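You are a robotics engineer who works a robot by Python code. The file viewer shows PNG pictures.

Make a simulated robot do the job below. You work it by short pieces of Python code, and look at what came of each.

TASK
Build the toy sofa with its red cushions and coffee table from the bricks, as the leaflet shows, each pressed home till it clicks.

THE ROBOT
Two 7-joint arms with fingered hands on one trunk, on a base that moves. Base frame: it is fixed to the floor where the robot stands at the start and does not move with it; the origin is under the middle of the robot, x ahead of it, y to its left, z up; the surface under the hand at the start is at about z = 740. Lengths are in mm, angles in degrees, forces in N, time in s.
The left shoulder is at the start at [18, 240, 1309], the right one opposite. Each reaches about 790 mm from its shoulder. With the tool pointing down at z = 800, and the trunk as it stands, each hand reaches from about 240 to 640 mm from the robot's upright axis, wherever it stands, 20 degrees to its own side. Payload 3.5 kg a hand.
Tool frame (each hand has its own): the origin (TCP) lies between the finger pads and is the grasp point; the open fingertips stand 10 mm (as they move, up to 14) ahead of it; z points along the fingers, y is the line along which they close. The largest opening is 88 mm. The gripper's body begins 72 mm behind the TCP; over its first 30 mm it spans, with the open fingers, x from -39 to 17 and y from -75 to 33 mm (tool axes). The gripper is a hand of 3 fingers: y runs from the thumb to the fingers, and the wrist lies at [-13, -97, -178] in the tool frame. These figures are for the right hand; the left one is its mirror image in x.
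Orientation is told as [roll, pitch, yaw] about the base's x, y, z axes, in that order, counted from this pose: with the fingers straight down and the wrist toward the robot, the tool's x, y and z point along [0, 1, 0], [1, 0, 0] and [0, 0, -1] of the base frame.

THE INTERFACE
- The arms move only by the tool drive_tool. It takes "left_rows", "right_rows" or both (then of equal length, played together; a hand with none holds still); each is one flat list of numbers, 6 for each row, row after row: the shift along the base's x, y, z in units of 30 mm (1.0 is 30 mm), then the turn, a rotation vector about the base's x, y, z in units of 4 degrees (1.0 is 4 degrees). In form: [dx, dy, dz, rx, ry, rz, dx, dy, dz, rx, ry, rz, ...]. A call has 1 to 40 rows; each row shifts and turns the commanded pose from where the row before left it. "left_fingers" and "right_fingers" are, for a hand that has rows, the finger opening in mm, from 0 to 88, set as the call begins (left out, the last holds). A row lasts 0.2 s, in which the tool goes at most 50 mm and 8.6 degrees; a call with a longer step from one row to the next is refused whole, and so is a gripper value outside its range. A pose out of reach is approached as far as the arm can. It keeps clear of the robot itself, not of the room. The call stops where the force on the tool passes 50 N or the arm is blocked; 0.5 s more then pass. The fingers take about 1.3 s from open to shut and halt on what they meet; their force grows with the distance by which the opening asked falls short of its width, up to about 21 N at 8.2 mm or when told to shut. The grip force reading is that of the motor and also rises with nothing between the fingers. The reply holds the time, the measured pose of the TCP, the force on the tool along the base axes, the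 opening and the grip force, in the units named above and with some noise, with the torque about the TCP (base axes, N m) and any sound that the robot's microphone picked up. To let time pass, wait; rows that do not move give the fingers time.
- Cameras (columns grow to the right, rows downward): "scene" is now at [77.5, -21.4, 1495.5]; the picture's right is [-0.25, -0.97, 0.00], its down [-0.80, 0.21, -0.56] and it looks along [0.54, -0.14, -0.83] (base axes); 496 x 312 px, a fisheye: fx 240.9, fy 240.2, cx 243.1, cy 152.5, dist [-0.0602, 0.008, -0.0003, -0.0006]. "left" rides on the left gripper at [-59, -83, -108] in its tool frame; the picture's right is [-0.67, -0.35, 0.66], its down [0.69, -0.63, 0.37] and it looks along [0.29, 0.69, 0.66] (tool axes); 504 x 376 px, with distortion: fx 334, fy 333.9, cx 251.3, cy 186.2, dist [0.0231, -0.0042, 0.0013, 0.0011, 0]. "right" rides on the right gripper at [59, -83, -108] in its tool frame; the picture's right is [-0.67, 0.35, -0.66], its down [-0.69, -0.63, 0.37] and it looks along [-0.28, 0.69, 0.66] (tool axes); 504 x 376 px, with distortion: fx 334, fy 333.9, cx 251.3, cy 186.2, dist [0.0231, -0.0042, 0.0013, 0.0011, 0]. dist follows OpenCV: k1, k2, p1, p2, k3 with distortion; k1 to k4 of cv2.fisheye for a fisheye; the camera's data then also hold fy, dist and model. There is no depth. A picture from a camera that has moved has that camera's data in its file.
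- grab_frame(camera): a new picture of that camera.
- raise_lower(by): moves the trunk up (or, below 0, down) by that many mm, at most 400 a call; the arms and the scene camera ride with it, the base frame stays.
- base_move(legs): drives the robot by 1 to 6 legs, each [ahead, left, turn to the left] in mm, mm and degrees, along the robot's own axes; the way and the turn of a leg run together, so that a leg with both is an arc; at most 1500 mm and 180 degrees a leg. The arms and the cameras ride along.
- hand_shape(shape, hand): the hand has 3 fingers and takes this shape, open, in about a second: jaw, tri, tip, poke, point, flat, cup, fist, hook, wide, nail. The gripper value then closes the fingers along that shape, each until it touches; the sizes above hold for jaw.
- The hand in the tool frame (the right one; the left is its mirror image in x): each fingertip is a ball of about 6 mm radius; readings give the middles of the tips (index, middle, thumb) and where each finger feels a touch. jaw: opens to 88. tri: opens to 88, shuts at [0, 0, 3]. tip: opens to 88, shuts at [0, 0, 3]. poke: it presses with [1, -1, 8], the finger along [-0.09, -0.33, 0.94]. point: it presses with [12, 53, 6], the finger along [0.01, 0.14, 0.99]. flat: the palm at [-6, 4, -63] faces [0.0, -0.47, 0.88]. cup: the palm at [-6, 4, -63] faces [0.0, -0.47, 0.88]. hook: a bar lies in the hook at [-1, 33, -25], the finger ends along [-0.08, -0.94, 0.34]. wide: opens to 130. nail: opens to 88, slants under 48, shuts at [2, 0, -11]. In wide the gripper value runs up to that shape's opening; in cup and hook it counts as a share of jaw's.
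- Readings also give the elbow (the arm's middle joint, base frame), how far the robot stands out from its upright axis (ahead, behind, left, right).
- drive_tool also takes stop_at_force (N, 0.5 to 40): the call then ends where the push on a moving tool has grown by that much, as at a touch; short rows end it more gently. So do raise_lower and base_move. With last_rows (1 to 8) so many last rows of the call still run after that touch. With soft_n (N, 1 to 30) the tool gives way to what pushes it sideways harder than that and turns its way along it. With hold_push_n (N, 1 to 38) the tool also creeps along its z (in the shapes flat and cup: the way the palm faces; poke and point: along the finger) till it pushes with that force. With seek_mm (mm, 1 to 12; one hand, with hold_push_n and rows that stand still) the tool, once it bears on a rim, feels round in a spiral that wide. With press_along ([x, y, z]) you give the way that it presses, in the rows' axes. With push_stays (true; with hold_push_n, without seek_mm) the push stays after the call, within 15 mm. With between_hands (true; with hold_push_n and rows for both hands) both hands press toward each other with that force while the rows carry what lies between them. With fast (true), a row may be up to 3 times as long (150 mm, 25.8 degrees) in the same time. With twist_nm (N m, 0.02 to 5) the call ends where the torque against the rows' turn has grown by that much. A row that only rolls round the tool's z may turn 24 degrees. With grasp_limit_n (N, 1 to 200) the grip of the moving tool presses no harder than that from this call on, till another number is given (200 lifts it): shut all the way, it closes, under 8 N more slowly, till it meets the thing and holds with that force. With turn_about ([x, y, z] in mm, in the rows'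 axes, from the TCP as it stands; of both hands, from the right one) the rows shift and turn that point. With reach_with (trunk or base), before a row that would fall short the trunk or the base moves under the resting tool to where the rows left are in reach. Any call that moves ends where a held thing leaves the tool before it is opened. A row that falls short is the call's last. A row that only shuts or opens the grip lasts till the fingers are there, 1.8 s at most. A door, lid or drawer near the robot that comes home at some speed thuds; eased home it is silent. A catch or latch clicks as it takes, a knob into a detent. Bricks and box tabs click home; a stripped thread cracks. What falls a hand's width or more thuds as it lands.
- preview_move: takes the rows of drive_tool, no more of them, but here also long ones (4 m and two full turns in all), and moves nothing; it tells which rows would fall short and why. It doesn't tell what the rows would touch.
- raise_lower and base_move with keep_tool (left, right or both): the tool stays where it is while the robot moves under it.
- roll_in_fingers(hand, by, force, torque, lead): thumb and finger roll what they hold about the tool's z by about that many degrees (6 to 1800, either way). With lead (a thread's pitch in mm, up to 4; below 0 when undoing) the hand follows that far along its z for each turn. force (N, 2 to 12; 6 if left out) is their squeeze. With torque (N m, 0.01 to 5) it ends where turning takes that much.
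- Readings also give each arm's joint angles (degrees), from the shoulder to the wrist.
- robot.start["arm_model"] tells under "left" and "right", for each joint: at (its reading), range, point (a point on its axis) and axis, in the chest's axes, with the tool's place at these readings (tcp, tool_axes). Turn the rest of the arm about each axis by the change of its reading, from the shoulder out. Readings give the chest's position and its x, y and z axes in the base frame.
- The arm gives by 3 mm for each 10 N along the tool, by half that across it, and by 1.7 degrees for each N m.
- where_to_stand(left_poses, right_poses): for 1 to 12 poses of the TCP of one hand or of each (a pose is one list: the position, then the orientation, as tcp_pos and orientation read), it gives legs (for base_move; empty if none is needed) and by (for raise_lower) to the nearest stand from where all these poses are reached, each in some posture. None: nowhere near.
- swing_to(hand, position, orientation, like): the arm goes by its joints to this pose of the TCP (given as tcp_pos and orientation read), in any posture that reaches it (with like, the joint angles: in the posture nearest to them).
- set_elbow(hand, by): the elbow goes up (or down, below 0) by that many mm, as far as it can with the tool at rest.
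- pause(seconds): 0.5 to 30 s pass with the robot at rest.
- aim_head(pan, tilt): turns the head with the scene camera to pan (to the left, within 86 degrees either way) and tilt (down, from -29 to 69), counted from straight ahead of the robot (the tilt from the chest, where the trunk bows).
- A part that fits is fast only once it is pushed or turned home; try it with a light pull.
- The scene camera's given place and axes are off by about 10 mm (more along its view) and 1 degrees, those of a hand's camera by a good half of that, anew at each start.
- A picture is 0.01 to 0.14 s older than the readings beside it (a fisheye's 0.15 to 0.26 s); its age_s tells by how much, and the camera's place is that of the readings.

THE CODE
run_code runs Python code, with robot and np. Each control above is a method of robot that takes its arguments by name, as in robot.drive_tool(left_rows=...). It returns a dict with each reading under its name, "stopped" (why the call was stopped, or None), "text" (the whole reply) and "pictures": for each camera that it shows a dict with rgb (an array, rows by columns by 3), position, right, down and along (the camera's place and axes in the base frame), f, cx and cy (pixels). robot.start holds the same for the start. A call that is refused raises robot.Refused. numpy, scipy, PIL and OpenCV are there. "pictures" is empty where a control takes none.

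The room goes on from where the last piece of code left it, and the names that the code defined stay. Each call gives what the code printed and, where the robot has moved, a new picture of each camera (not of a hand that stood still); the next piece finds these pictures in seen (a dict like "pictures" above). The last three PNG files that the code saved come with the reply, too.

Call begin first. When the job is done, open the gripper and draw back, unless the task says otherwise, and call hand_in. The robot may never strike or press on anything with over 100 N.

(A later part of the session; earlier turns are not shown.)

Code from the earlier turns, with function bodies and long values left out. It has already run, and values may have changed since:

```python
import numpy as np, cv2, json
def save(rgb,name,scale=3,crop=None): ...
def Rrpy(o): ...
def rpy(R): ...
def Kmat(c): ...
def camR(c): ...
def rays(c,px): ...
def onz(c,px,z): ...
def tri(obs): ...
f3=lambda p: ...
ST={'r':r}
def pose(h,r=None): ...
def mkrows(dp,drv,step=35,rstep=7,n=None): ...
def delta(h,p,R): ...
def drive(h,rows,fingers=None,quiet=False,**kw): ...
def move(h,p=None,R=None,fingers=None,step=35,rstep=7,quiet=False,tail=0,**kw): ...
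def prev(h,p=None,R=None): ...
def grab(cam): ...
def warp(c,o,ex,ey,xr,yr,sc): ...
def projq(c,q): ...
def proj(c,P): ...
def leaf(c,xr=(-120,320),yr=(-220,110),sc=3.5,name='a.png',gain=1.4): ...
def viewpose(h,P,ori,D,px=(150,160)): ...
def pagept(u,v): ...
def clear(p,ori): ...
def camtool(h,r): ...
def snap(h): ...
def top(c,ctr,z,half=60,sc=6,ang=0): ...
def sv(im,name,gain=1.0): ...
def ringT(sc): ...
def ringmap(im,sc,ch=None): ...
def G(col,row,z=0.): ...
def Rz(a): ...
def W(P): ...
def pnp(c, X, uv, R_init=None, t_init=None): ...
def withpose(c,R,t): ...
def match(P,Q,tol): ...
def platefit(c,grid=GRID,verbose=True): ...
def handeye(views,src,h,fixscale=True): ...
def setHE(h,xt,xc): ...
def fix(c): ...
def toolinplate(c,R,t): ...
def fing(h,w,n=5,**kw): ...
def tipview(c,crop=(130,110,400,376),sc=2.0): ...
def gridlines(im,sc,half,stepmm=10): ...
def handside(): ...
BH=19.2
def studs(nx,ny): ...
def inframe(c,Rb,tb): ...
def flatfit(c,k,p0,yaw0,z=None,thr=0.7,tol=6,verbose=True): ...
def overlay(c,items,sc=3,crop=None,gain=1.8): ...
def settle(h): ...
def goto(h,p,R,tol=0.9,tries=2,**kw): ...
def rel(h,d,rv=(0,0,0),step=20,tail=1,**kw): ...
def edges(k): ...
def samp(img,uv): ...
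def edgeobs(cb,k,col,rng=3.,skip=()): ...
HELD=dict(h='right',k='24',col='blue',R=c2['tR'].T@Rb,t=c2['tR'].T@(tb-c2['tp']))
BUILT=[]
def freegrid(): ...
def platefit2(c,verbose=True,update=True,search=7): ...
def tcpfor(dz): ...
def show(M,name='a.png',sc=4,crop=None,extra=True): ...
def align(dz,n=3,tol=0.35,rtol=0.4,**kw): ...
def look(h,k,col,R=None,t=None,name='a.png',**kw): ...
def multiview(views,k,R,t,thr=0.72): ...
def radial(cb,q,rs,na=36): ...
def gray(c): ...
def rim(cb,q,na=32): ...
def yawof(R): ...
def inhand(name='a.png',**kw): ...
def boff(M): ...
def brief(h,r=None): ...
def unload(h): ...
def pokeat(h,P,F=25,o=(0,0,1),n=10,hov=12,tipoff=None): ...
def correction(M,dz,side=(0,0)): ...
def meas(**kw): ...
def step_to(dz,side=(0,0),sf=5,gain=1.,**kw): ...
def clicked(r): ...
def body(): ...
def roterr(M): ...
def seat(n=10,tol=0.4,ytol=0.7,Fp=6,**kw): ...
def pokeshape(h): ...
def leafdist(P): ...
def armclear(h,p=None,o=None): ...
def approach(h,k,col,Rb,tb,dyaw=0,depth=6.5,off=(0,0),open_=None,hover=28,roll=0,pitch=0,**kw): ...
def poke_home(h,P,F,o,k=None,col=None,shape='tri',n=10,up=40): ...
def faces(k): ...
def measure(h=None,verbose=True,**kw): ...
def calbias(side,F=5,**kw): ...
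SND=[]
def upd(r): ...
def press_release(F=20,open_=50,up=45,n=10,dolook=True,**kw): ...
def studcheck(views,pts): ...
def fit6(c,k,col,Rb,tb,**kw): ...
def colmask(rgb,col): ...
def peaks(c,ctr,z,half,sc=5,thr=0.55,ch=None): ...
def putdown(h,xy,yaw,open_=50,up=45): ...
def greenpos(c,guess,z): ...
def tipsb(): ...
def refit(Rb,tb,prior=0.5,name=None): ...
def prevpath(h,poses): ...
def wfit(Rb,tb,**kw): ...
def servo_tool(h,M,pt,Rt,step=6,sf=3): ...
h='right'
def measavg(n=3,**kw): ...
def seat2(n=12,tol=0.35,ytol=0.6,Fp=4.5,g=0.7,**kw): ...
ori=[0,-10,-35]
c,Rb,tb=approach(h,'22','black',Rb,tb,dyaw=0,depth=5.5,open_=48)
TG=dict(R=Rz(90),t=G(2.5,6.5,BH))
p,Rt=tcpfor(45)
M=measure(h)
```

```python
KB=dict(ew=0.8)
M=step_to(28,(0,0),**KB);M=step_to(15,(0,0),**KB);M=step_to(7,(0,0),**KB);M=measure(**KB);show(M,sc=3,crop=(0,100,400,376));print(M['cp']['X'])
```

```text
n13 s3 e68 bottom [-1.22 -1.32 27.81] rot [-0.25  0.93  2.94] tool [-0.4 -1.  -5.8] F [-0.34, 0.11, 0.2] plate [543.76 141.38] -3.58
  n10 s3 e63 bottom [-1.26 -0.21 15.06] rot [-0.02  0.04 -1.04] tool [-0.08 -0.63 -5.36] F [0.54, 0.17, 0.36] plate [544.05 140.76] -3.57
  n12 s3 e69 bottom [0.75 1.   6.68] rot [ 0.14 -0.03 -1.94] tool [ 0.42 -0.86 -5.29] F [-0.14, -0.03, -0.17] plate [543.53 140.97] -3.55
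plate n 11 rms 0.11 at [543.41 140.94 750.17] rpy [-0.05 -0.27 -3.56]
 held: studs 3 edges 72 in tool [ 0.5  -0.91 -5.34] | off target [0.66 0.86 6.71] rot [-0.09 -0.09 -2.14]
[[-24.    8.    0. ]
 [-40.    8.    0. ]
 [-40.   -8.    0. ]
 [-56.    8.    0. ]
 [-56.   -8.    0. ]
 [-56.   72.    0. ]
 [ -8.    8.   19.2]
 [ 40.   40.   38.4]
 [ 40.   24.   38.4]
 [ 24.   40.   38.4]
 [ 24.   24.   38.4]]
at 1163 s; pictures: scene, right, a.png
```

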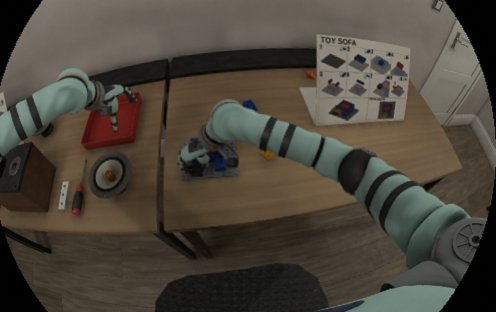

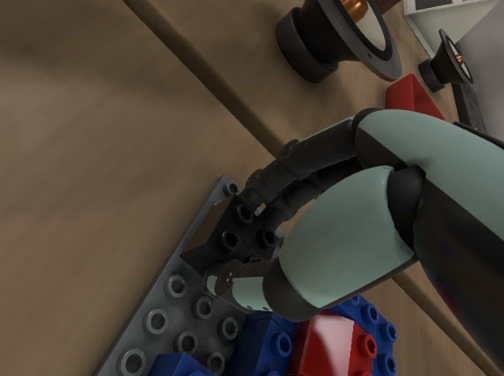

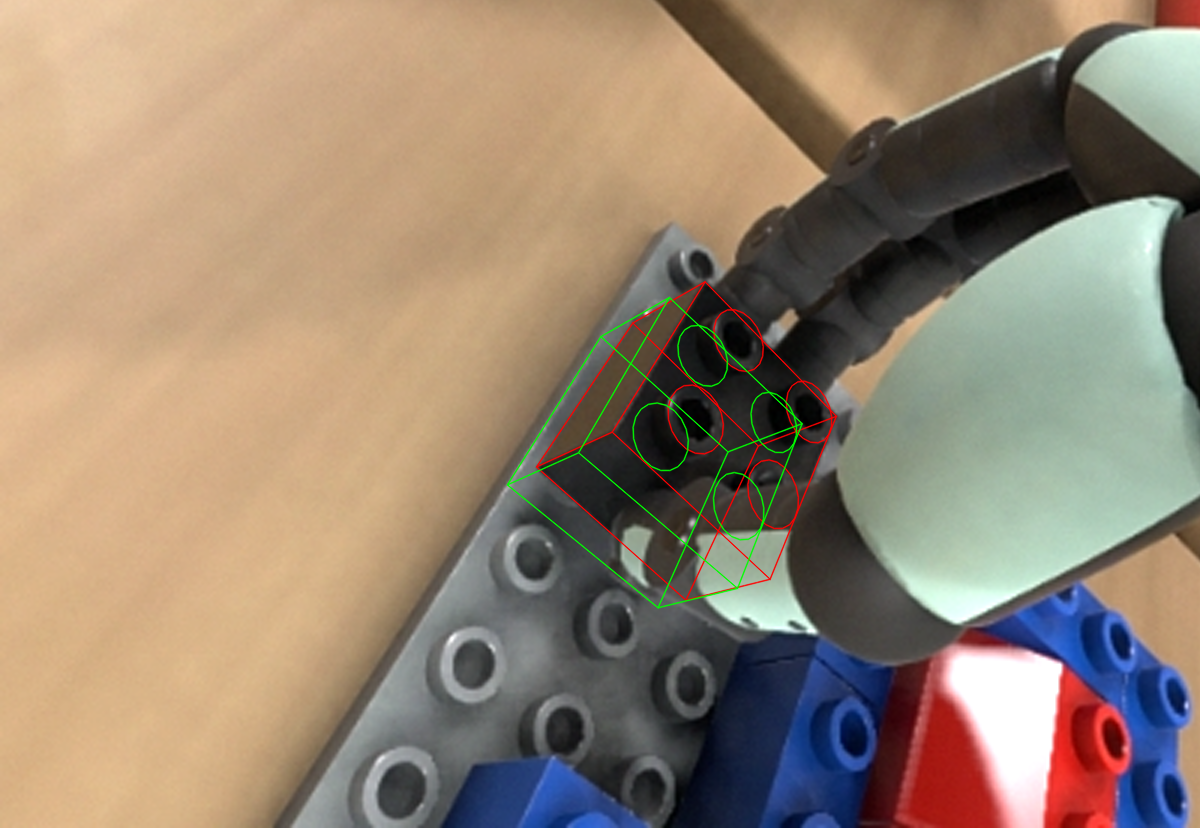

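```python
M=step_to(6,(2.5,0),**KB);M=meas(**KB)
drive(h,[0]*6*7,hold_push_n=3.5,quiet=True,press_along=[0,0,-1]);M=measavg(3,**KB)
assert ST['r'][h+'_mean force'][2]>1.5
ST['bias']=(4.2-boff(M)[2])/M['ray'][2];print('bias',ST['bias'],M['ray'])
rel(h,(0,0,1.8),quiet=True);M=meas(**KB)
ok=seat2(Fp=6,ytol=0.8,**KB);print(ok);show(ST['M'])
```

```text
n12 s3 e67 bottom [ 1.9  -0.3   6.37] rot [0.83 0.17 0.29] tool [ 0.57 -1.05 -5.5 ] F [0.2, -0.04, 0.25] plate [543.01 141.55] -3.59
  n12 s3 e14 bottom [ 1.95 -0.66  6.59] rot [ 0.59 -0.51  0.06] tool [ 0.81 -1.31 -5.72] F [-0.17, -0.22, -0.04] plate [543.02 141.56] -3.58
  avg bottom [ 2.76 -0.56  3.55] sd [0.03 0.07 0.08] rot [0.8  0.92 0.29] sd [0.05 0.08 0.06] tool [ 0.28 -1.06 -5.78] F [-0.09, -0.6, 3.85]
bias -0.8866056495276458 [ 0.36  0.58 -0.73]
  n13 s3 e58 bottom [ 2.52 -0.88  4.29] rot [1.12 0.19 0.63] tool [ 0.29 -0.85 -5.15] F [-0.05, -0.27, -0.09] plate [543.1  140.65] -3.54
  n11 s3 e66 bottom [ 0.84 -0.03  5.34] rot [ 0.04 -0.34  0.12] tool [ 0.44 -1.06 -5.41] F [0.07, -0.17, -0.37] plate [543.54 140.97] -3.42
  n10 s3 e36 bottom [-0.66 -0.56  5.2 ] rot [-0.    0.04  0.42] tool [ 0.76 -1.5  -5.9 ] F [-0.18, -0.08, 0.16] plate [542.84 141.08] -3.59
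  n10 s3 e48 bottom [ 0.31 -0.19  4.75] rot [ 0.39 -0.11  1.96] tool [-0.11 -1.36 -5.5 ] F [0.03, 0.34, 0.45] plate [542.77 141.13] -3.58
  n10 s3 e66 bottom [-0.36 -0.09  4.79] rot [ 0.61  0.16 -0.03] tool [ 0.34 -1.67 -5.71] F [0.08, -0.32, 0.1] plate [543.36 140.81] -3.80
  n10 s3 e67 bottom [-0.72 -0.53  4.59] rot [ 0.06  0.45 -0.38] tool [ 0.54 -1.56 -5.63] F [0.1, -0.01, -0.3] plate [543.82 141.15] -4.11
  n11 s3 e41 bottom [-0.59 -0.5   4.46] rot [ 0.27 -0.08 -0.37] tool [ 0.77 -1.81 -5.93] F [0.15, 0.16, 0.21] plate [543.64 141.14] -3.97
  n11 s3 e61 bottom [-0.12  0.11  3.71] rot [ 0.14  1.02 -0.32] tool [ 0.39 -1.42 -5.55] F [-0.83, 0.22, 0.42] plate [543.71 142.57] -3.81
  n10 s3 e65 bottom [-0.46 -0.19  3.73] rot [ 0.05  0.78 -0.18] tool [ 0.52 -1.64 -6.23] F [-0.08, -0.86, 5.83] plate [543.52 141.64] -3.98
True
at 1178 s; pictures: scene, right, a.png
```

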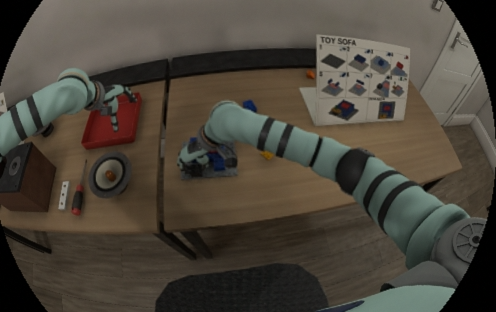

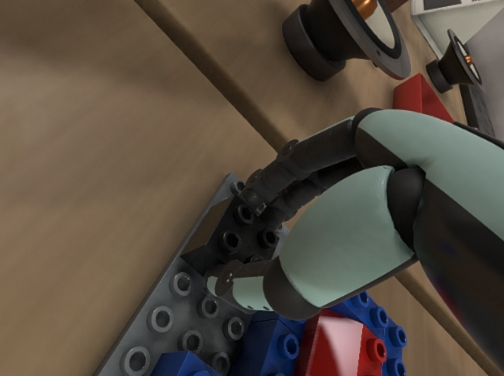

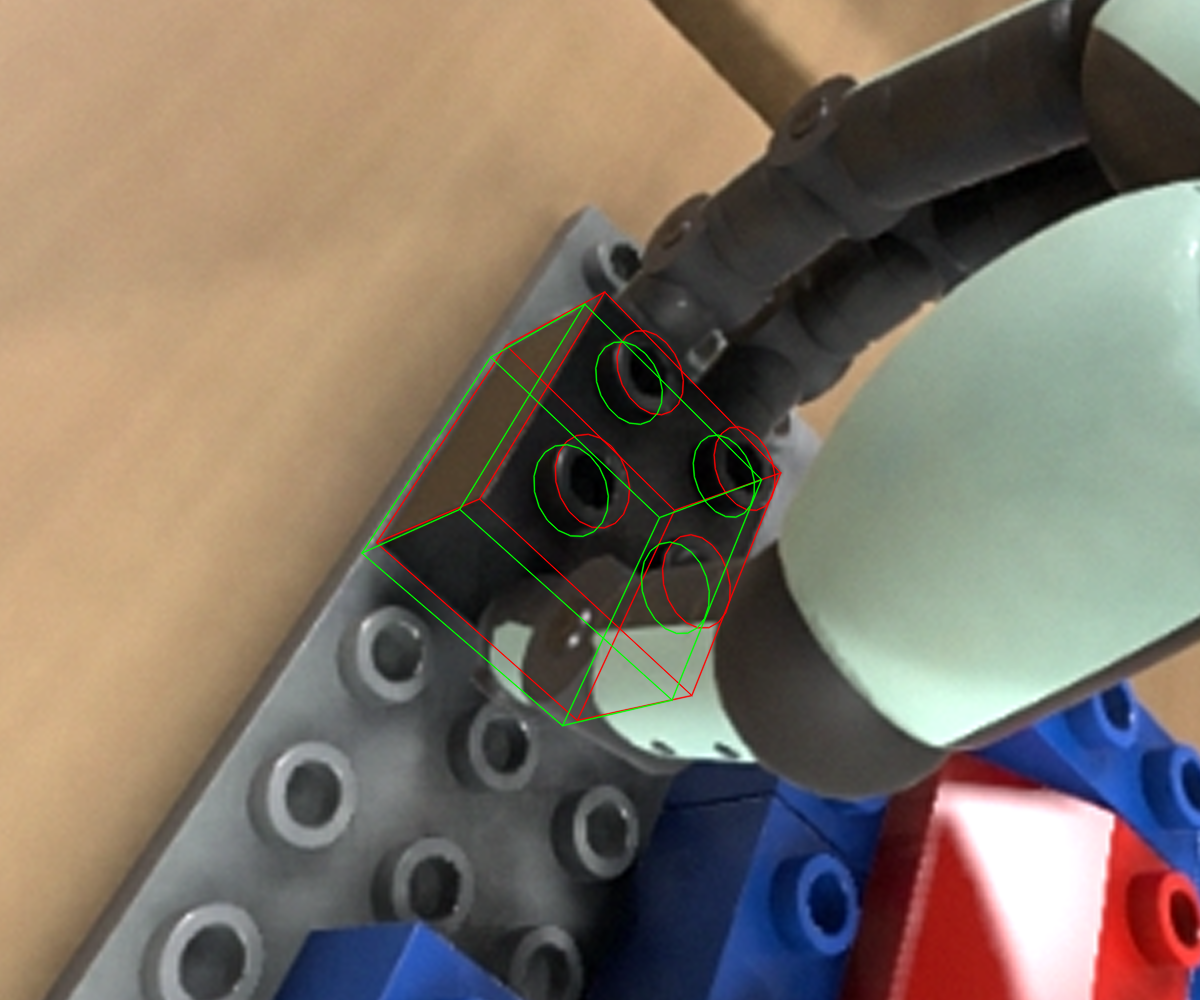

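```python
n0=len(SND)
drive(h,[0]*6*7,hold_push_n=12,press_along=[0,0,-1]);M=meas(**KB)
drive(h,[0]*6*9,hold_push_n=20,press_along=[0,0,-1]);M=meas(**KB);show(M);print(SND[n0:])
```

```text
>> heard: click
right t 1179.9 pos [499.7, 179.0, 762.9] ori [-0.3, 0.2, 86.0] F [-0.16, -1.13, 8.65] T [-0.01, 0.0, 0.03] w 23.0 gf 21.0
  n11 s3 e66 bottom [ 0.15  1.03 -0.42] rot [0.89 0.6  0.19] tool [-0.1  -0.82 -5.71] F [0.25, -1.69, 11.28] plate [544.56 141.83] -3.95
right t 1182.4 pos [498.6, 179.9, 761.2] ori [-0.4, 0.2, 85.9] F [-1.47, -2.54, 18.47] T [-0.1, 0.04, 0.0] w 23.6 gf 21.2
  n11 s3 e66 bottom [ 0.12  0.88 -0.26] rot [0.94 0.39 0.05] tool [ 0.22 -1.45 -6.85] F [-2.33, -2.85, 19.76] plate [543.23 142.17] -4.10
[(1179.9, 'heard: click')]
at 1183 s; pictures: scene, right, a.png
```

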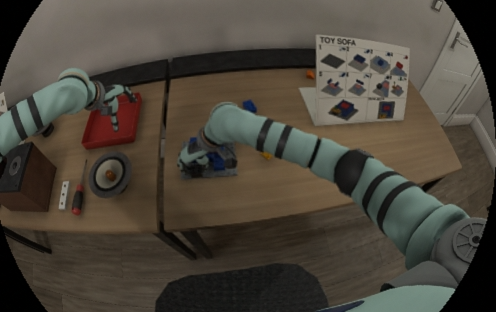

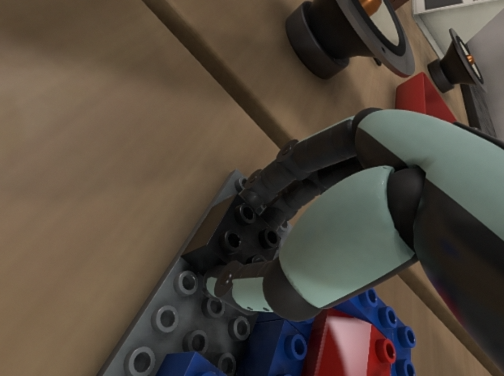

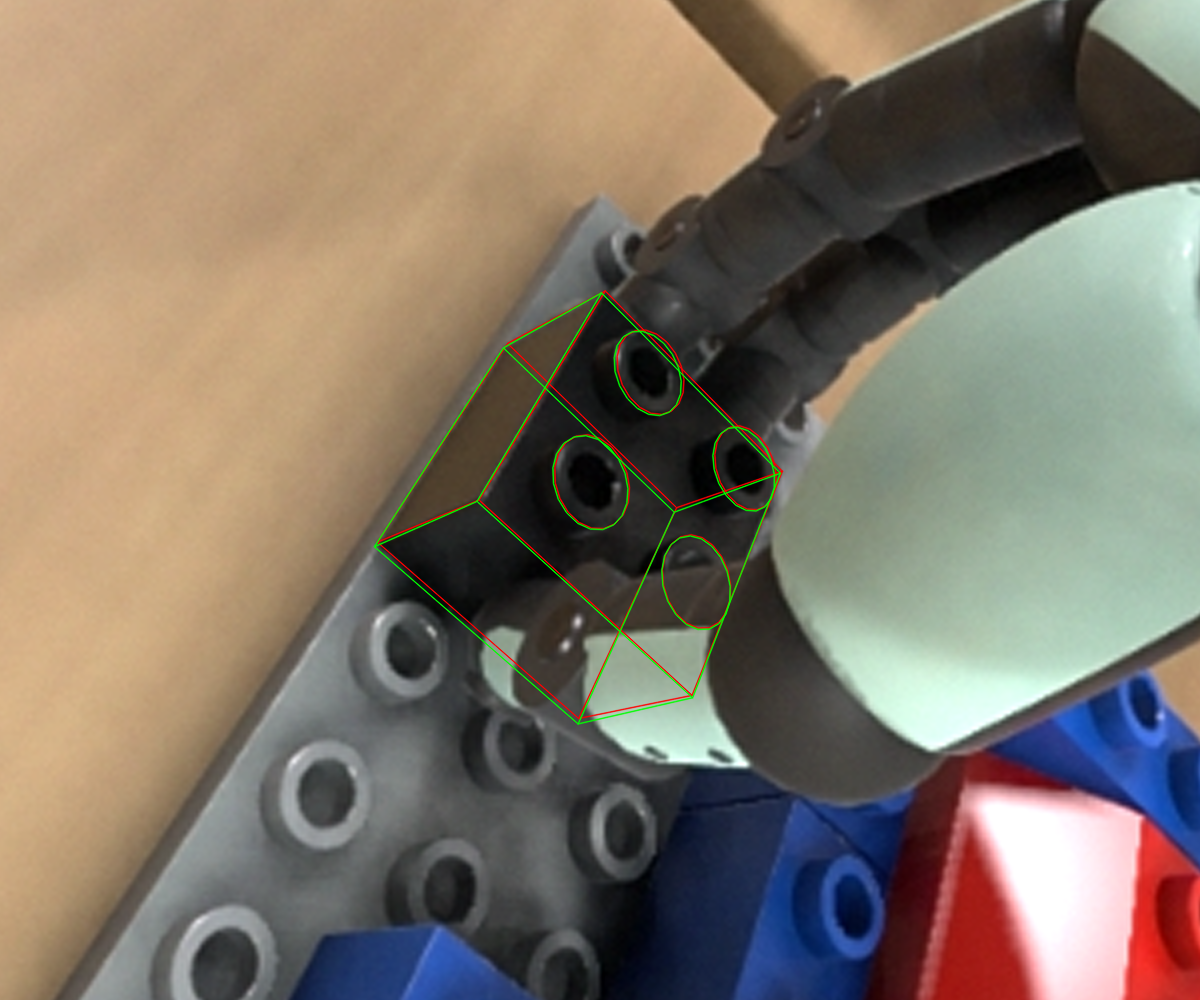

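```python
n0=len(SND)
drive(h,[0]*6*7,hold_push_n=6,press_along=[0,0,-1],quiet=True)
drive(h,[0]*6*5,fingers=0,grasp_limit_n=6,hold_push_n=2.5,press_along=[0,0,-1])
fing(h,44,5,grasp_limit_n=200);rel(h,(0,0,55),step=8,quiet=True);ST['bias']=0
M=look(h,'22','black',name='b.png',**KB);print(SND[n0:])
BUILT.append(('22','black',TG['R'],TG['t']))
move(h,[495,100,840],[0,0,75],quiet=True)
move(h,[533,-48,815],[0,0,35],quiet=True,tail=2,fingers=50)
c=fix(snap(h));q,yw=flatfit(c,'p24',np.array([533,-48,748.6]),-55)
Rb,tb=fit6(c,'p24','yellow',Rz(yw),q,prior=0.5)
sv(overlay(c,[('p24',Rb,tb,(255,0,0))],3,gain=1.3),'a.png')
```

```text
right t 1186.0 pos [498.2, 180.0, 762.5] ori [-0.2, 0.4, 85.9] F [0.2, -0.34, 3.17] T [0.05, 0.01, 0.04] w 28.2 gf 6.1
plate n 15 rms 0.11 at [542.5  141.98 748.47] rpy [ 0.02 -0.18 -4.1 ]
 brick: studs 4 edges 57 off target [ 0.14  0.37 -0.28] rot [-0.09 -0.07 -0.24]
[]
p24 n 7 at [540.05 -44.32] yaw -52.68 scale 1.0092 rms 0.02
fit p24 studs 7 edge pts 125 at [539.03 -44.41 750.09] rpy [  0.04   0.05 -52.66]
at 1194 s; pictures: scene, right, b.png, a.png
```

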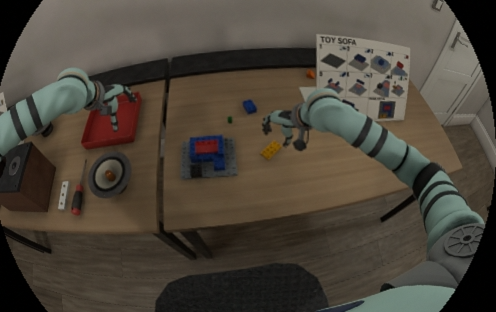

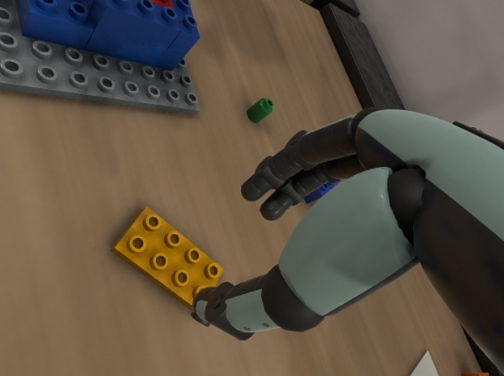

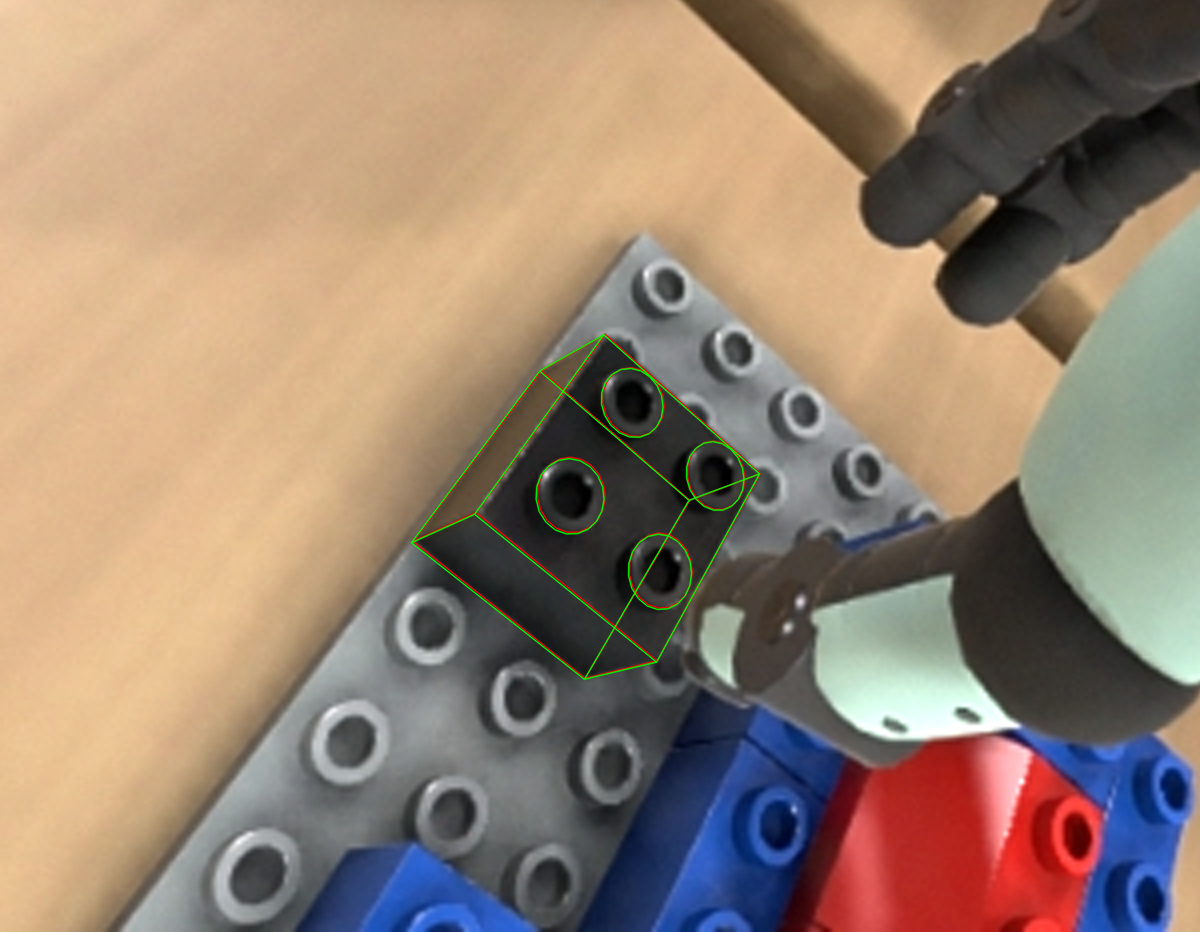

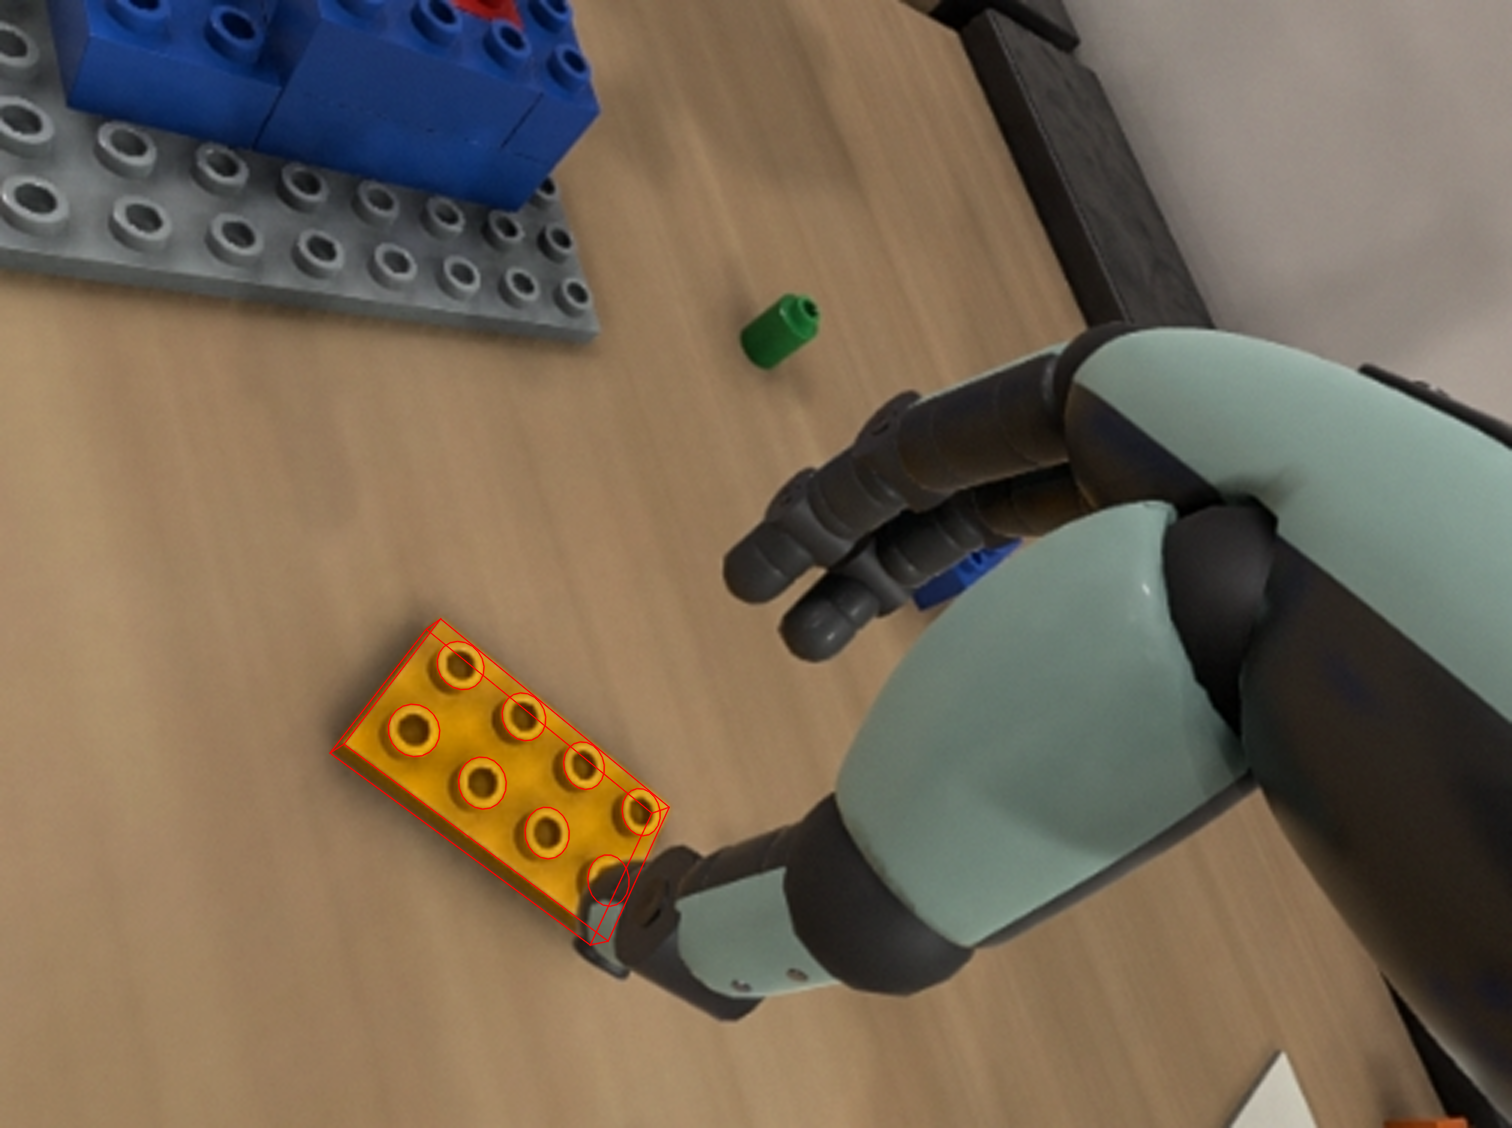

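```python
Rb=Rb@Rz(180);yw=yawof(Rb);print(yw)
prevpath(h,[(tb+[0,0,60],[0,0,yw]),(tb,[0,0,yw])])
move(h,tb+[0,0,60],[0,0,yw],quiet=True,fingers=76);armclear(h);print(ST['r']['right_joint angles'])
c,Rb,tb=approach(h,'p24','yellow',Rb,tb,dyaw=0,depth=-4,open_=76)
r=rel(h,(0,0,-8),step=1,tail=0,stop_at_force=2)
c=fix(snap(h));Rb,tb=fit6(c,'p24','yellow',Rb,tb,prior=0.5);brief(h)
HELD.update(R=c['tR'].T@Rb,t=c['tR'].T@(tb-c['tp']));print(HELD['t'],ST['r'].get('right_touch'));tipsb()
sv(overlay(c,[('p24',Rb,tb,(255,0,0))],3,gain=1.3),'a.png')
```

```text
127.33513244821634
14 every row is in reach
to leaflet: forearm axis 165 wrist 165 hand 137 cam 161 elbow [ 341.7 -226.  1023.3]
[61.3, 35.9, -46.5, 59.8, 134.5, -112.9, -62.4]
fit p24 studs 7 edge pts 116 at [540.45 -43.98 747.98] rpy [ -0.03   0.04 127.59]
fit p24 studs 7 edge pts 122 at [540.7  -43.77 750.33] rpy [ -0.08   0.05 127.18]
fit p24 studs 7 edge pts 126 at [541.17 -43.95 749.92] rpy [ -0.29   0.15 127.26]
fit p24 studs 7 edge pts 127 at [539.84 -44.88 748.47] rpy [ -0.27   0.26 127.34]
in tool [-0.19  0.01  3.83]
   >> stopped in row 7 (right hand): the force on the tool changed by as much as was asked; the commanded pose now lies on the row's line, as far along as the tool got
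right t 1205.8 pos [539.6, -44.6, 750.7] ori [0.5, 0.1, 127.2] F [0.2, 0.2, 1.7] T [0.06, 0.05, -0.04] w 76.0 gf 0.1
fit p24 studs 7 edge pts 123 at [539.85 -43.9  750.21] rpy [ -0.1    0.18 127.32]
right t 1206.3 pos [539.5, -44.6, 750.7] ori [0.5, 0.0, 127.2] F [0.53, 0.48, 1.88] T [0.09, 0.02, -0.03] w 76.1 gf 0.1
[-0.71  0.34  0.49] [None, [-11.7, 45.9, 10.1], None]
tips in brick frame [[43.9, 7.7, 8.3], [43.5, -6.7, 6.9], [-45.8, 0.5, 8.9]]
at 1206 s; pictures: scene, right, a.png
```

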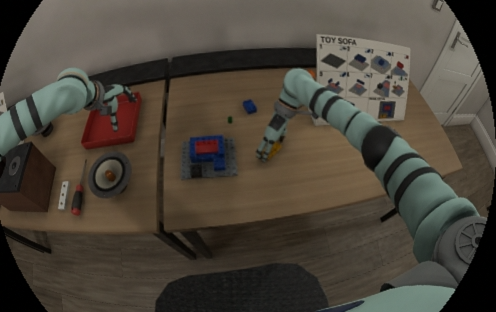

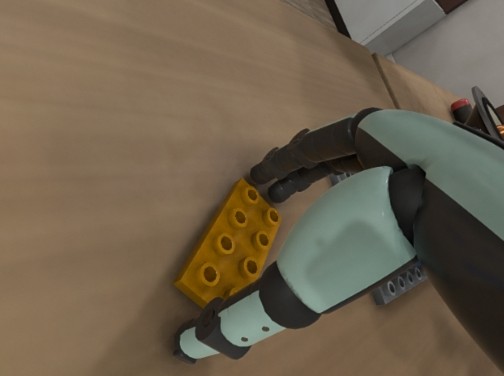

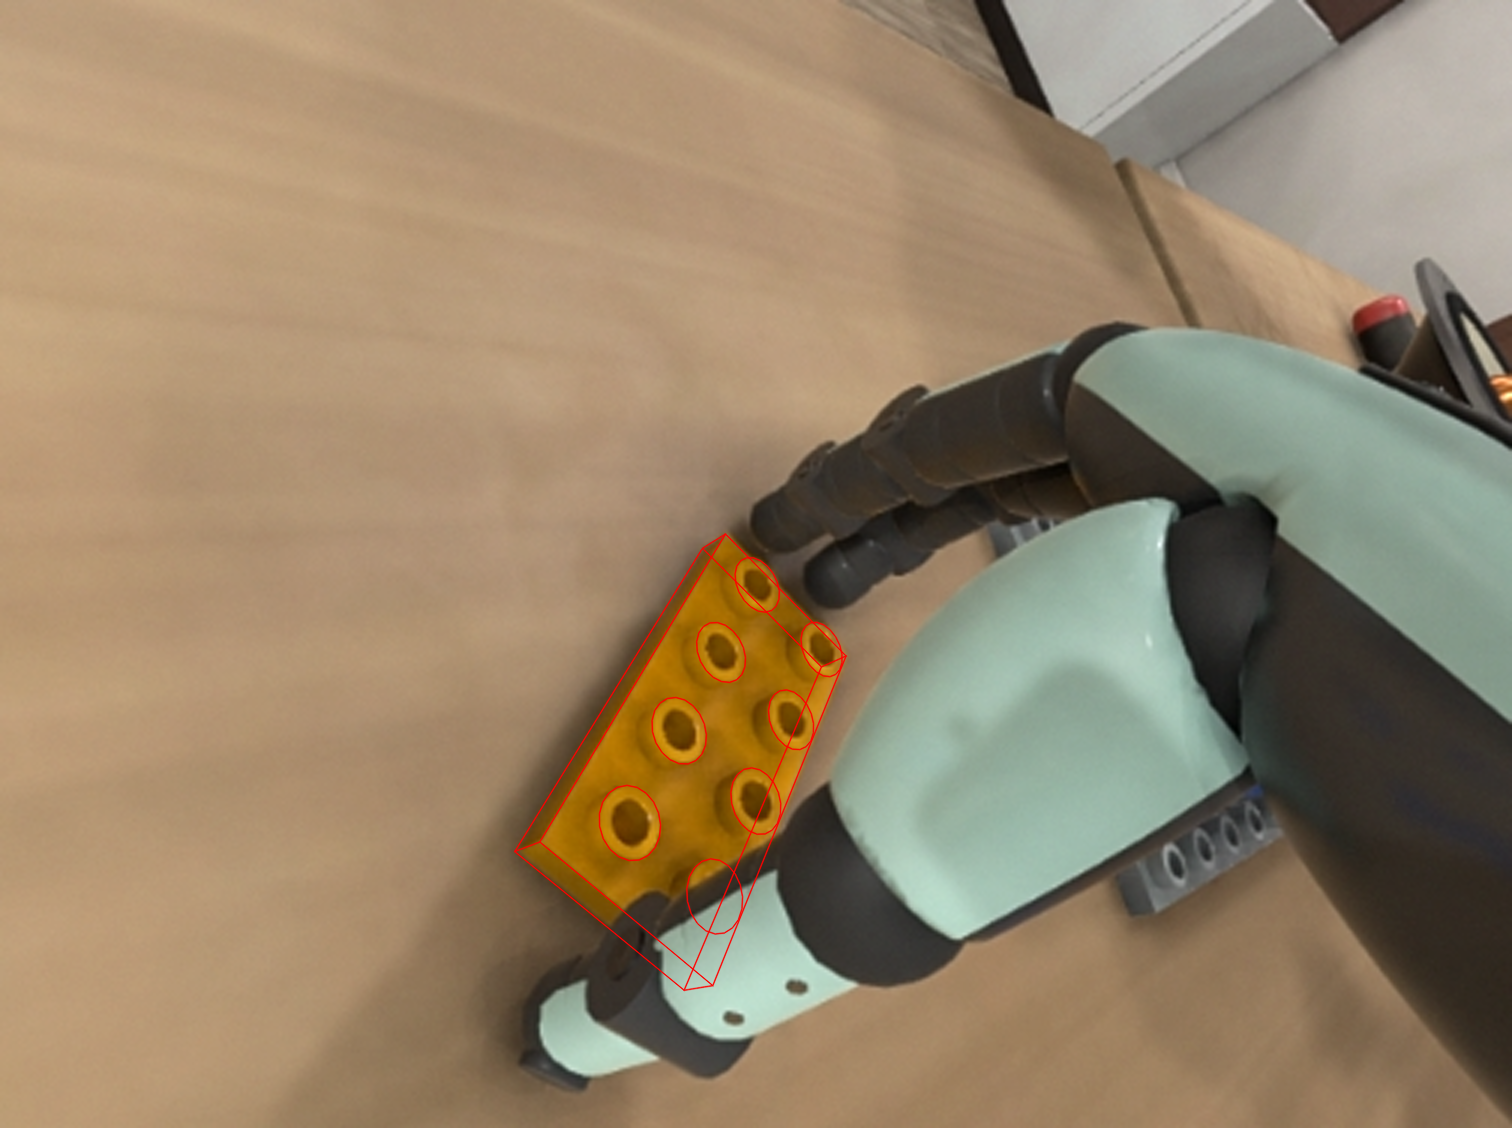

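```python
p0,R0=pose(h)
drive(h,mkrows([0,0,-1.1],R0@np.array([-1.5,0,0]))+[0]*6,quiet=True)
r=drive(h,[0]*6*5,hold_push_n=4,press_along=[0,0,-1]);print(r.get('right_touch'))
r=drive(h,[0]*6*9,fingers=0,grasp_limit_n=8,hold_push_n=4,press_along=[0,0,-1]);print(r.get('right_touch'))
c=inhand(None);tipsb()
rel(h,(0,0,7),step=3)
for i in range(3):
    c=inhand(None);upd(robot.pause(seconds=1.2))
c=inhand();tipsb()
```

```text
right t 1208.3 pos [539.0, -43.7, 748.9] ori [0.0, -1.3, 127.3] F [-0.43, -1.06, 3.58] T [-0.01, -0.05, 0.01] w 77.4 gf 0.0
[None, [-8.7, 44.8, 9.4], [-0.1, -45.1, 7.8]]
right t 1210.2 pos [539.5, -43.7, 749.4] ori [0.2, -1.0, 127.2] F [0.32, -0.66, 4.29] T [-0.09, -0.05, 0.0] w 58.8 gf 7.9
[[6.7, 28.0, 3.3], [-8.5, 29.6, 6.0], [0.7, -39.1, 5.4]]
fit p24 studs 7 edge pts 116 at [539.19 -39.2  749.76] rpy [  -0.77    1.64 -103.96]
in tool [-1.51 -4.25 -0.31] tips [[7.5, 31.3, 3.6], [-7.9, 31.9, 2.3], [-0.6, -40.6, 2.5]] touch [[7.0, 28.4, 4.7], [-8.1, 28.8, 5.5], [0.2, -39.7, 4.7]]
tips in brick frame [[35.9, 8.0, 7.6], [36.0, -7.4, 8.8], [-36.2, 2.0, 7.1]]
right t 1212.7 pos [538.7, -45.3, 755.5] ori [0.1, -1.2, 127.3] F [1.1, 0.1, 3.2] T [-0.03, 0.0, 0.02] w 48.8 gf 5.5
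fit p24 studs 5 edge pts 131 at [539.31 -41.85 748.23] rpy [  -0.85    1.51 -105.31]
in tool [-0.64 -3.2   7.41] tips [[7.3, 27.7, 4.3], [-7.0, 28.2, 2.9], [-0.1, -31.9, 4.0]] touch [[6.9, 25.3, 7.0], [-7.3, 25.3, 5.2], [-1.0, -30.7, 6.8]]
fit p24 studs 5 edge pts 130 at [539.28 -41.9  748.15] rpy [  -0.8     1.54 -105.3 ]
in tool [-0.64 -3.14  7.5 ] tips [[7.3, 27.7, 4.3], [-7.0, 28.2, 2.9], [-0.1, -31.9, 4.0]] touch [[7.8, 24.9, 6.3], [-7.0, 25.3, 6.1], [-1.1, -30.7, 7.1]]
fit p24 studs 5 edge pts 131 at [539.31 -41.86 748.2 ] rpy [  -0.86    1.58 -105.32]
in tool [-0.63 -3.19  7.44] tips [[7.3, 27.7, 4.3], [-7.0, 28.2, 2.9], [-0.1, -31.9, 4.0]] touch [[8.0, 24.6, 7.2], [-7.6, 24.7, 5.4], [-1.2, -31.1, 6.8]]
fit p24 studs 5 edge pts 131 at [539.32 -41.86 748.2 ] rpy [  -0.81    1.61 -105.31]
in tool [-0.62 -3.19  7.44] tips [[7.3, 27.7, 4.3], [-7.0, 28.2, 2.9], [-0.1, -31.9, 4.0]] touch [[6.9, 24.6, 7.0], [-8.0, 24.8, 5.8], [-0.8, -31.3, 6.7]]
tips in brick frame [[30.9, 7.7, 14.4], [31.3, -6.6, 15.7], [-28.8, 0.7, 13.7]]
at 1218 s; pictures: scene, right, a.png
```

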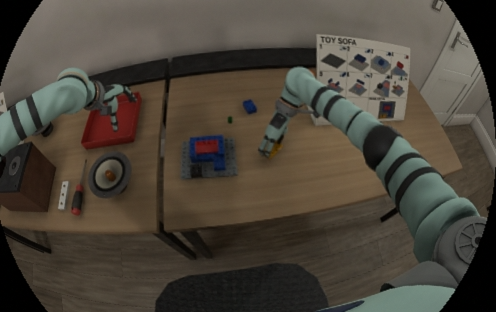

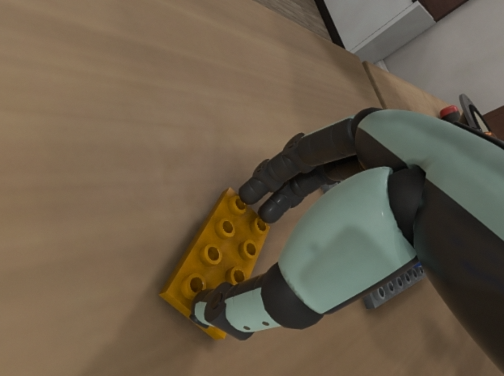

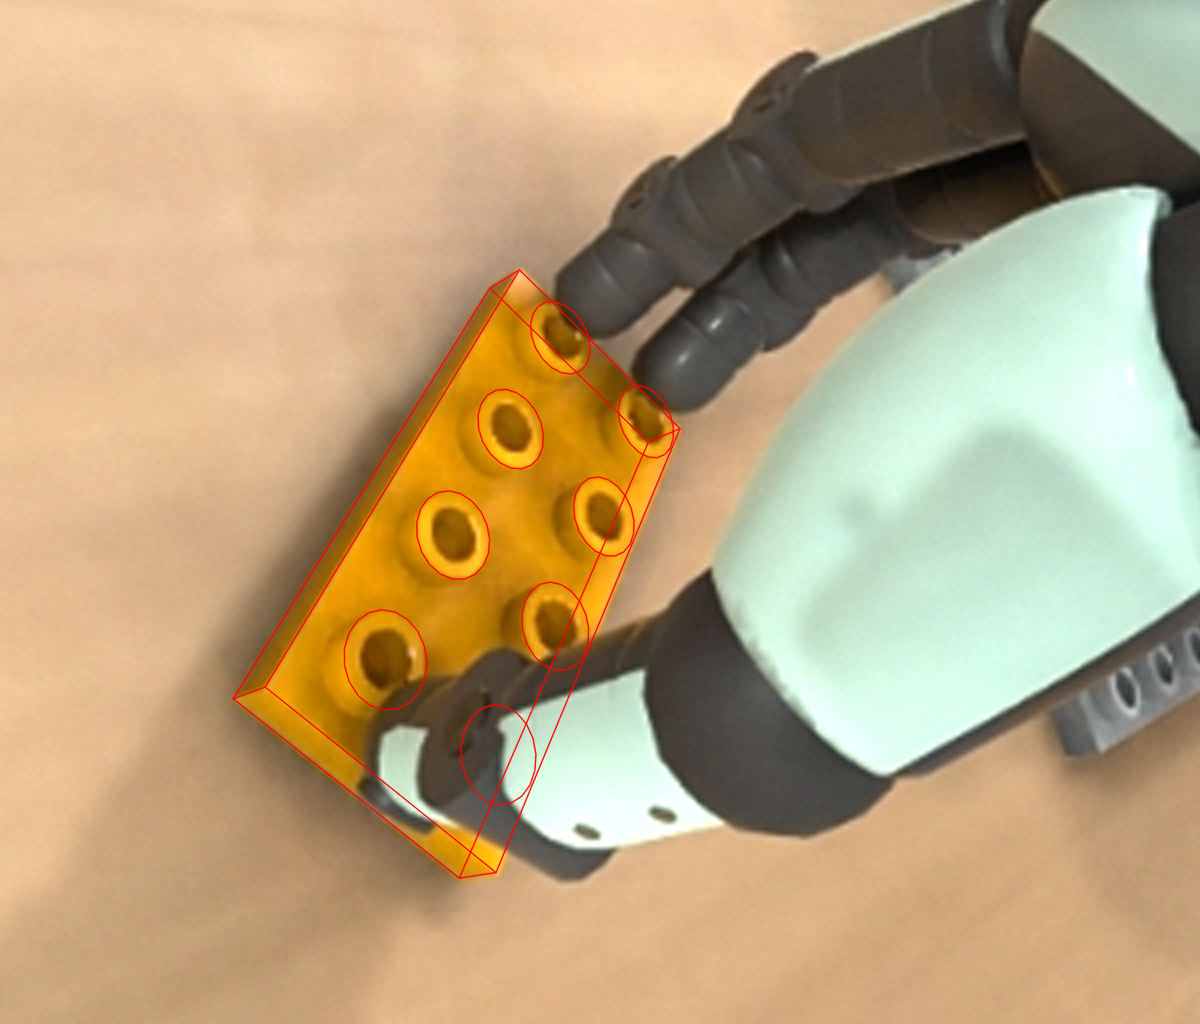

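```python
R0=np.array([[0.,1,0],[1,0,0],[0,0,-1]])
print(Rrpy([0,0,0]),pose(h))
fing(h,70,4,grasp_limit_n=200);rel(h,(0,0,50),step=10)
c=fix(snap(h));q,yw=flatfit(c,'p24',np.array([540,-44,748.6]),127)
Rb,tb=fit6(c,'p24','yellow',Rz(yw),q,prior=0.5);YP=(Rb,tb)
move(h,tb+[0,0,60],[0,0,yw-90],quiet=True)
upd(robot.hand_shape(shape='nail',hand=h));r=upd(robot.pause(seconds=1.0));print(r['right_grip_width'],r['right_fingertips'])
for w in (48,31,26,41):
    r=fing(h,w,5);print(w,r['right_grip_width'],r['right_fingertips'])
c=fix(snap(h));Rb,tb=fit6(c,'p24','yellow',Rb,tb,prior=0.5)
sv(overlay(c,[('p24',Rb,tb,(255,0,0))],3,gain=1.6),'a.png')
```

```text
[[ 0.  1.  0.]
 [ 1.  0.  0.]
 [ 0.  0. -1.]] (array([539.1, -45.2, 755.6]), array([[-0.8 , -0.6 , -0.01],
       [-0.6 ,  0.8 ,  0.02],
       [ 0.  ,  0.02, -1.  ]]))
right t 1221.8 pos [538.3, -46.9, 804.8] ori [0.1, -1.2, 127.2] F [-0.3, -0.1, 0.4] T [0.01, 0.0, 0.01] w 70.2 gf 0.0
p24 n 8 at [544.92 -52.15] yaw 126.30 scale 1.0142 rms 0.03
fit p24 studs 8 edge pts 116 at [544.97 -53.52 750.71] rpy [  0.08  -0.04 126.31]
87.6 [[0.1, 49.2, 2.0], [-7.4, -3.2, -38.5], [0.5, -49.1, 1.4]]
48 46.8 [[0.5, 29.8, -10.7], [-7.0, -2.6, -39.7], [1.3, -30.5, -11.4]]
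31 31.2 [[0.7, 21.4, -11.5], [-7.0, -2.6, -39.7], [0.4, -22.5, -10.8]]
26 25.8 [[2.1, 18.6, -9.9], [-7.5, -3.4, -40.5], [0.7, -19.8, -12.4]]
41 40.5 [[1.4, 25.7, -10.1], [-7.5, -3.4, -40.5], [0.7, -27.2, -10.8]]
fit p24 studs 8 edge pts 141 at [544.78 -53.27 748.32] rpy [  0.1   -0.07 126.25]
at 1235 s; pictures: scene, right, a.png
```

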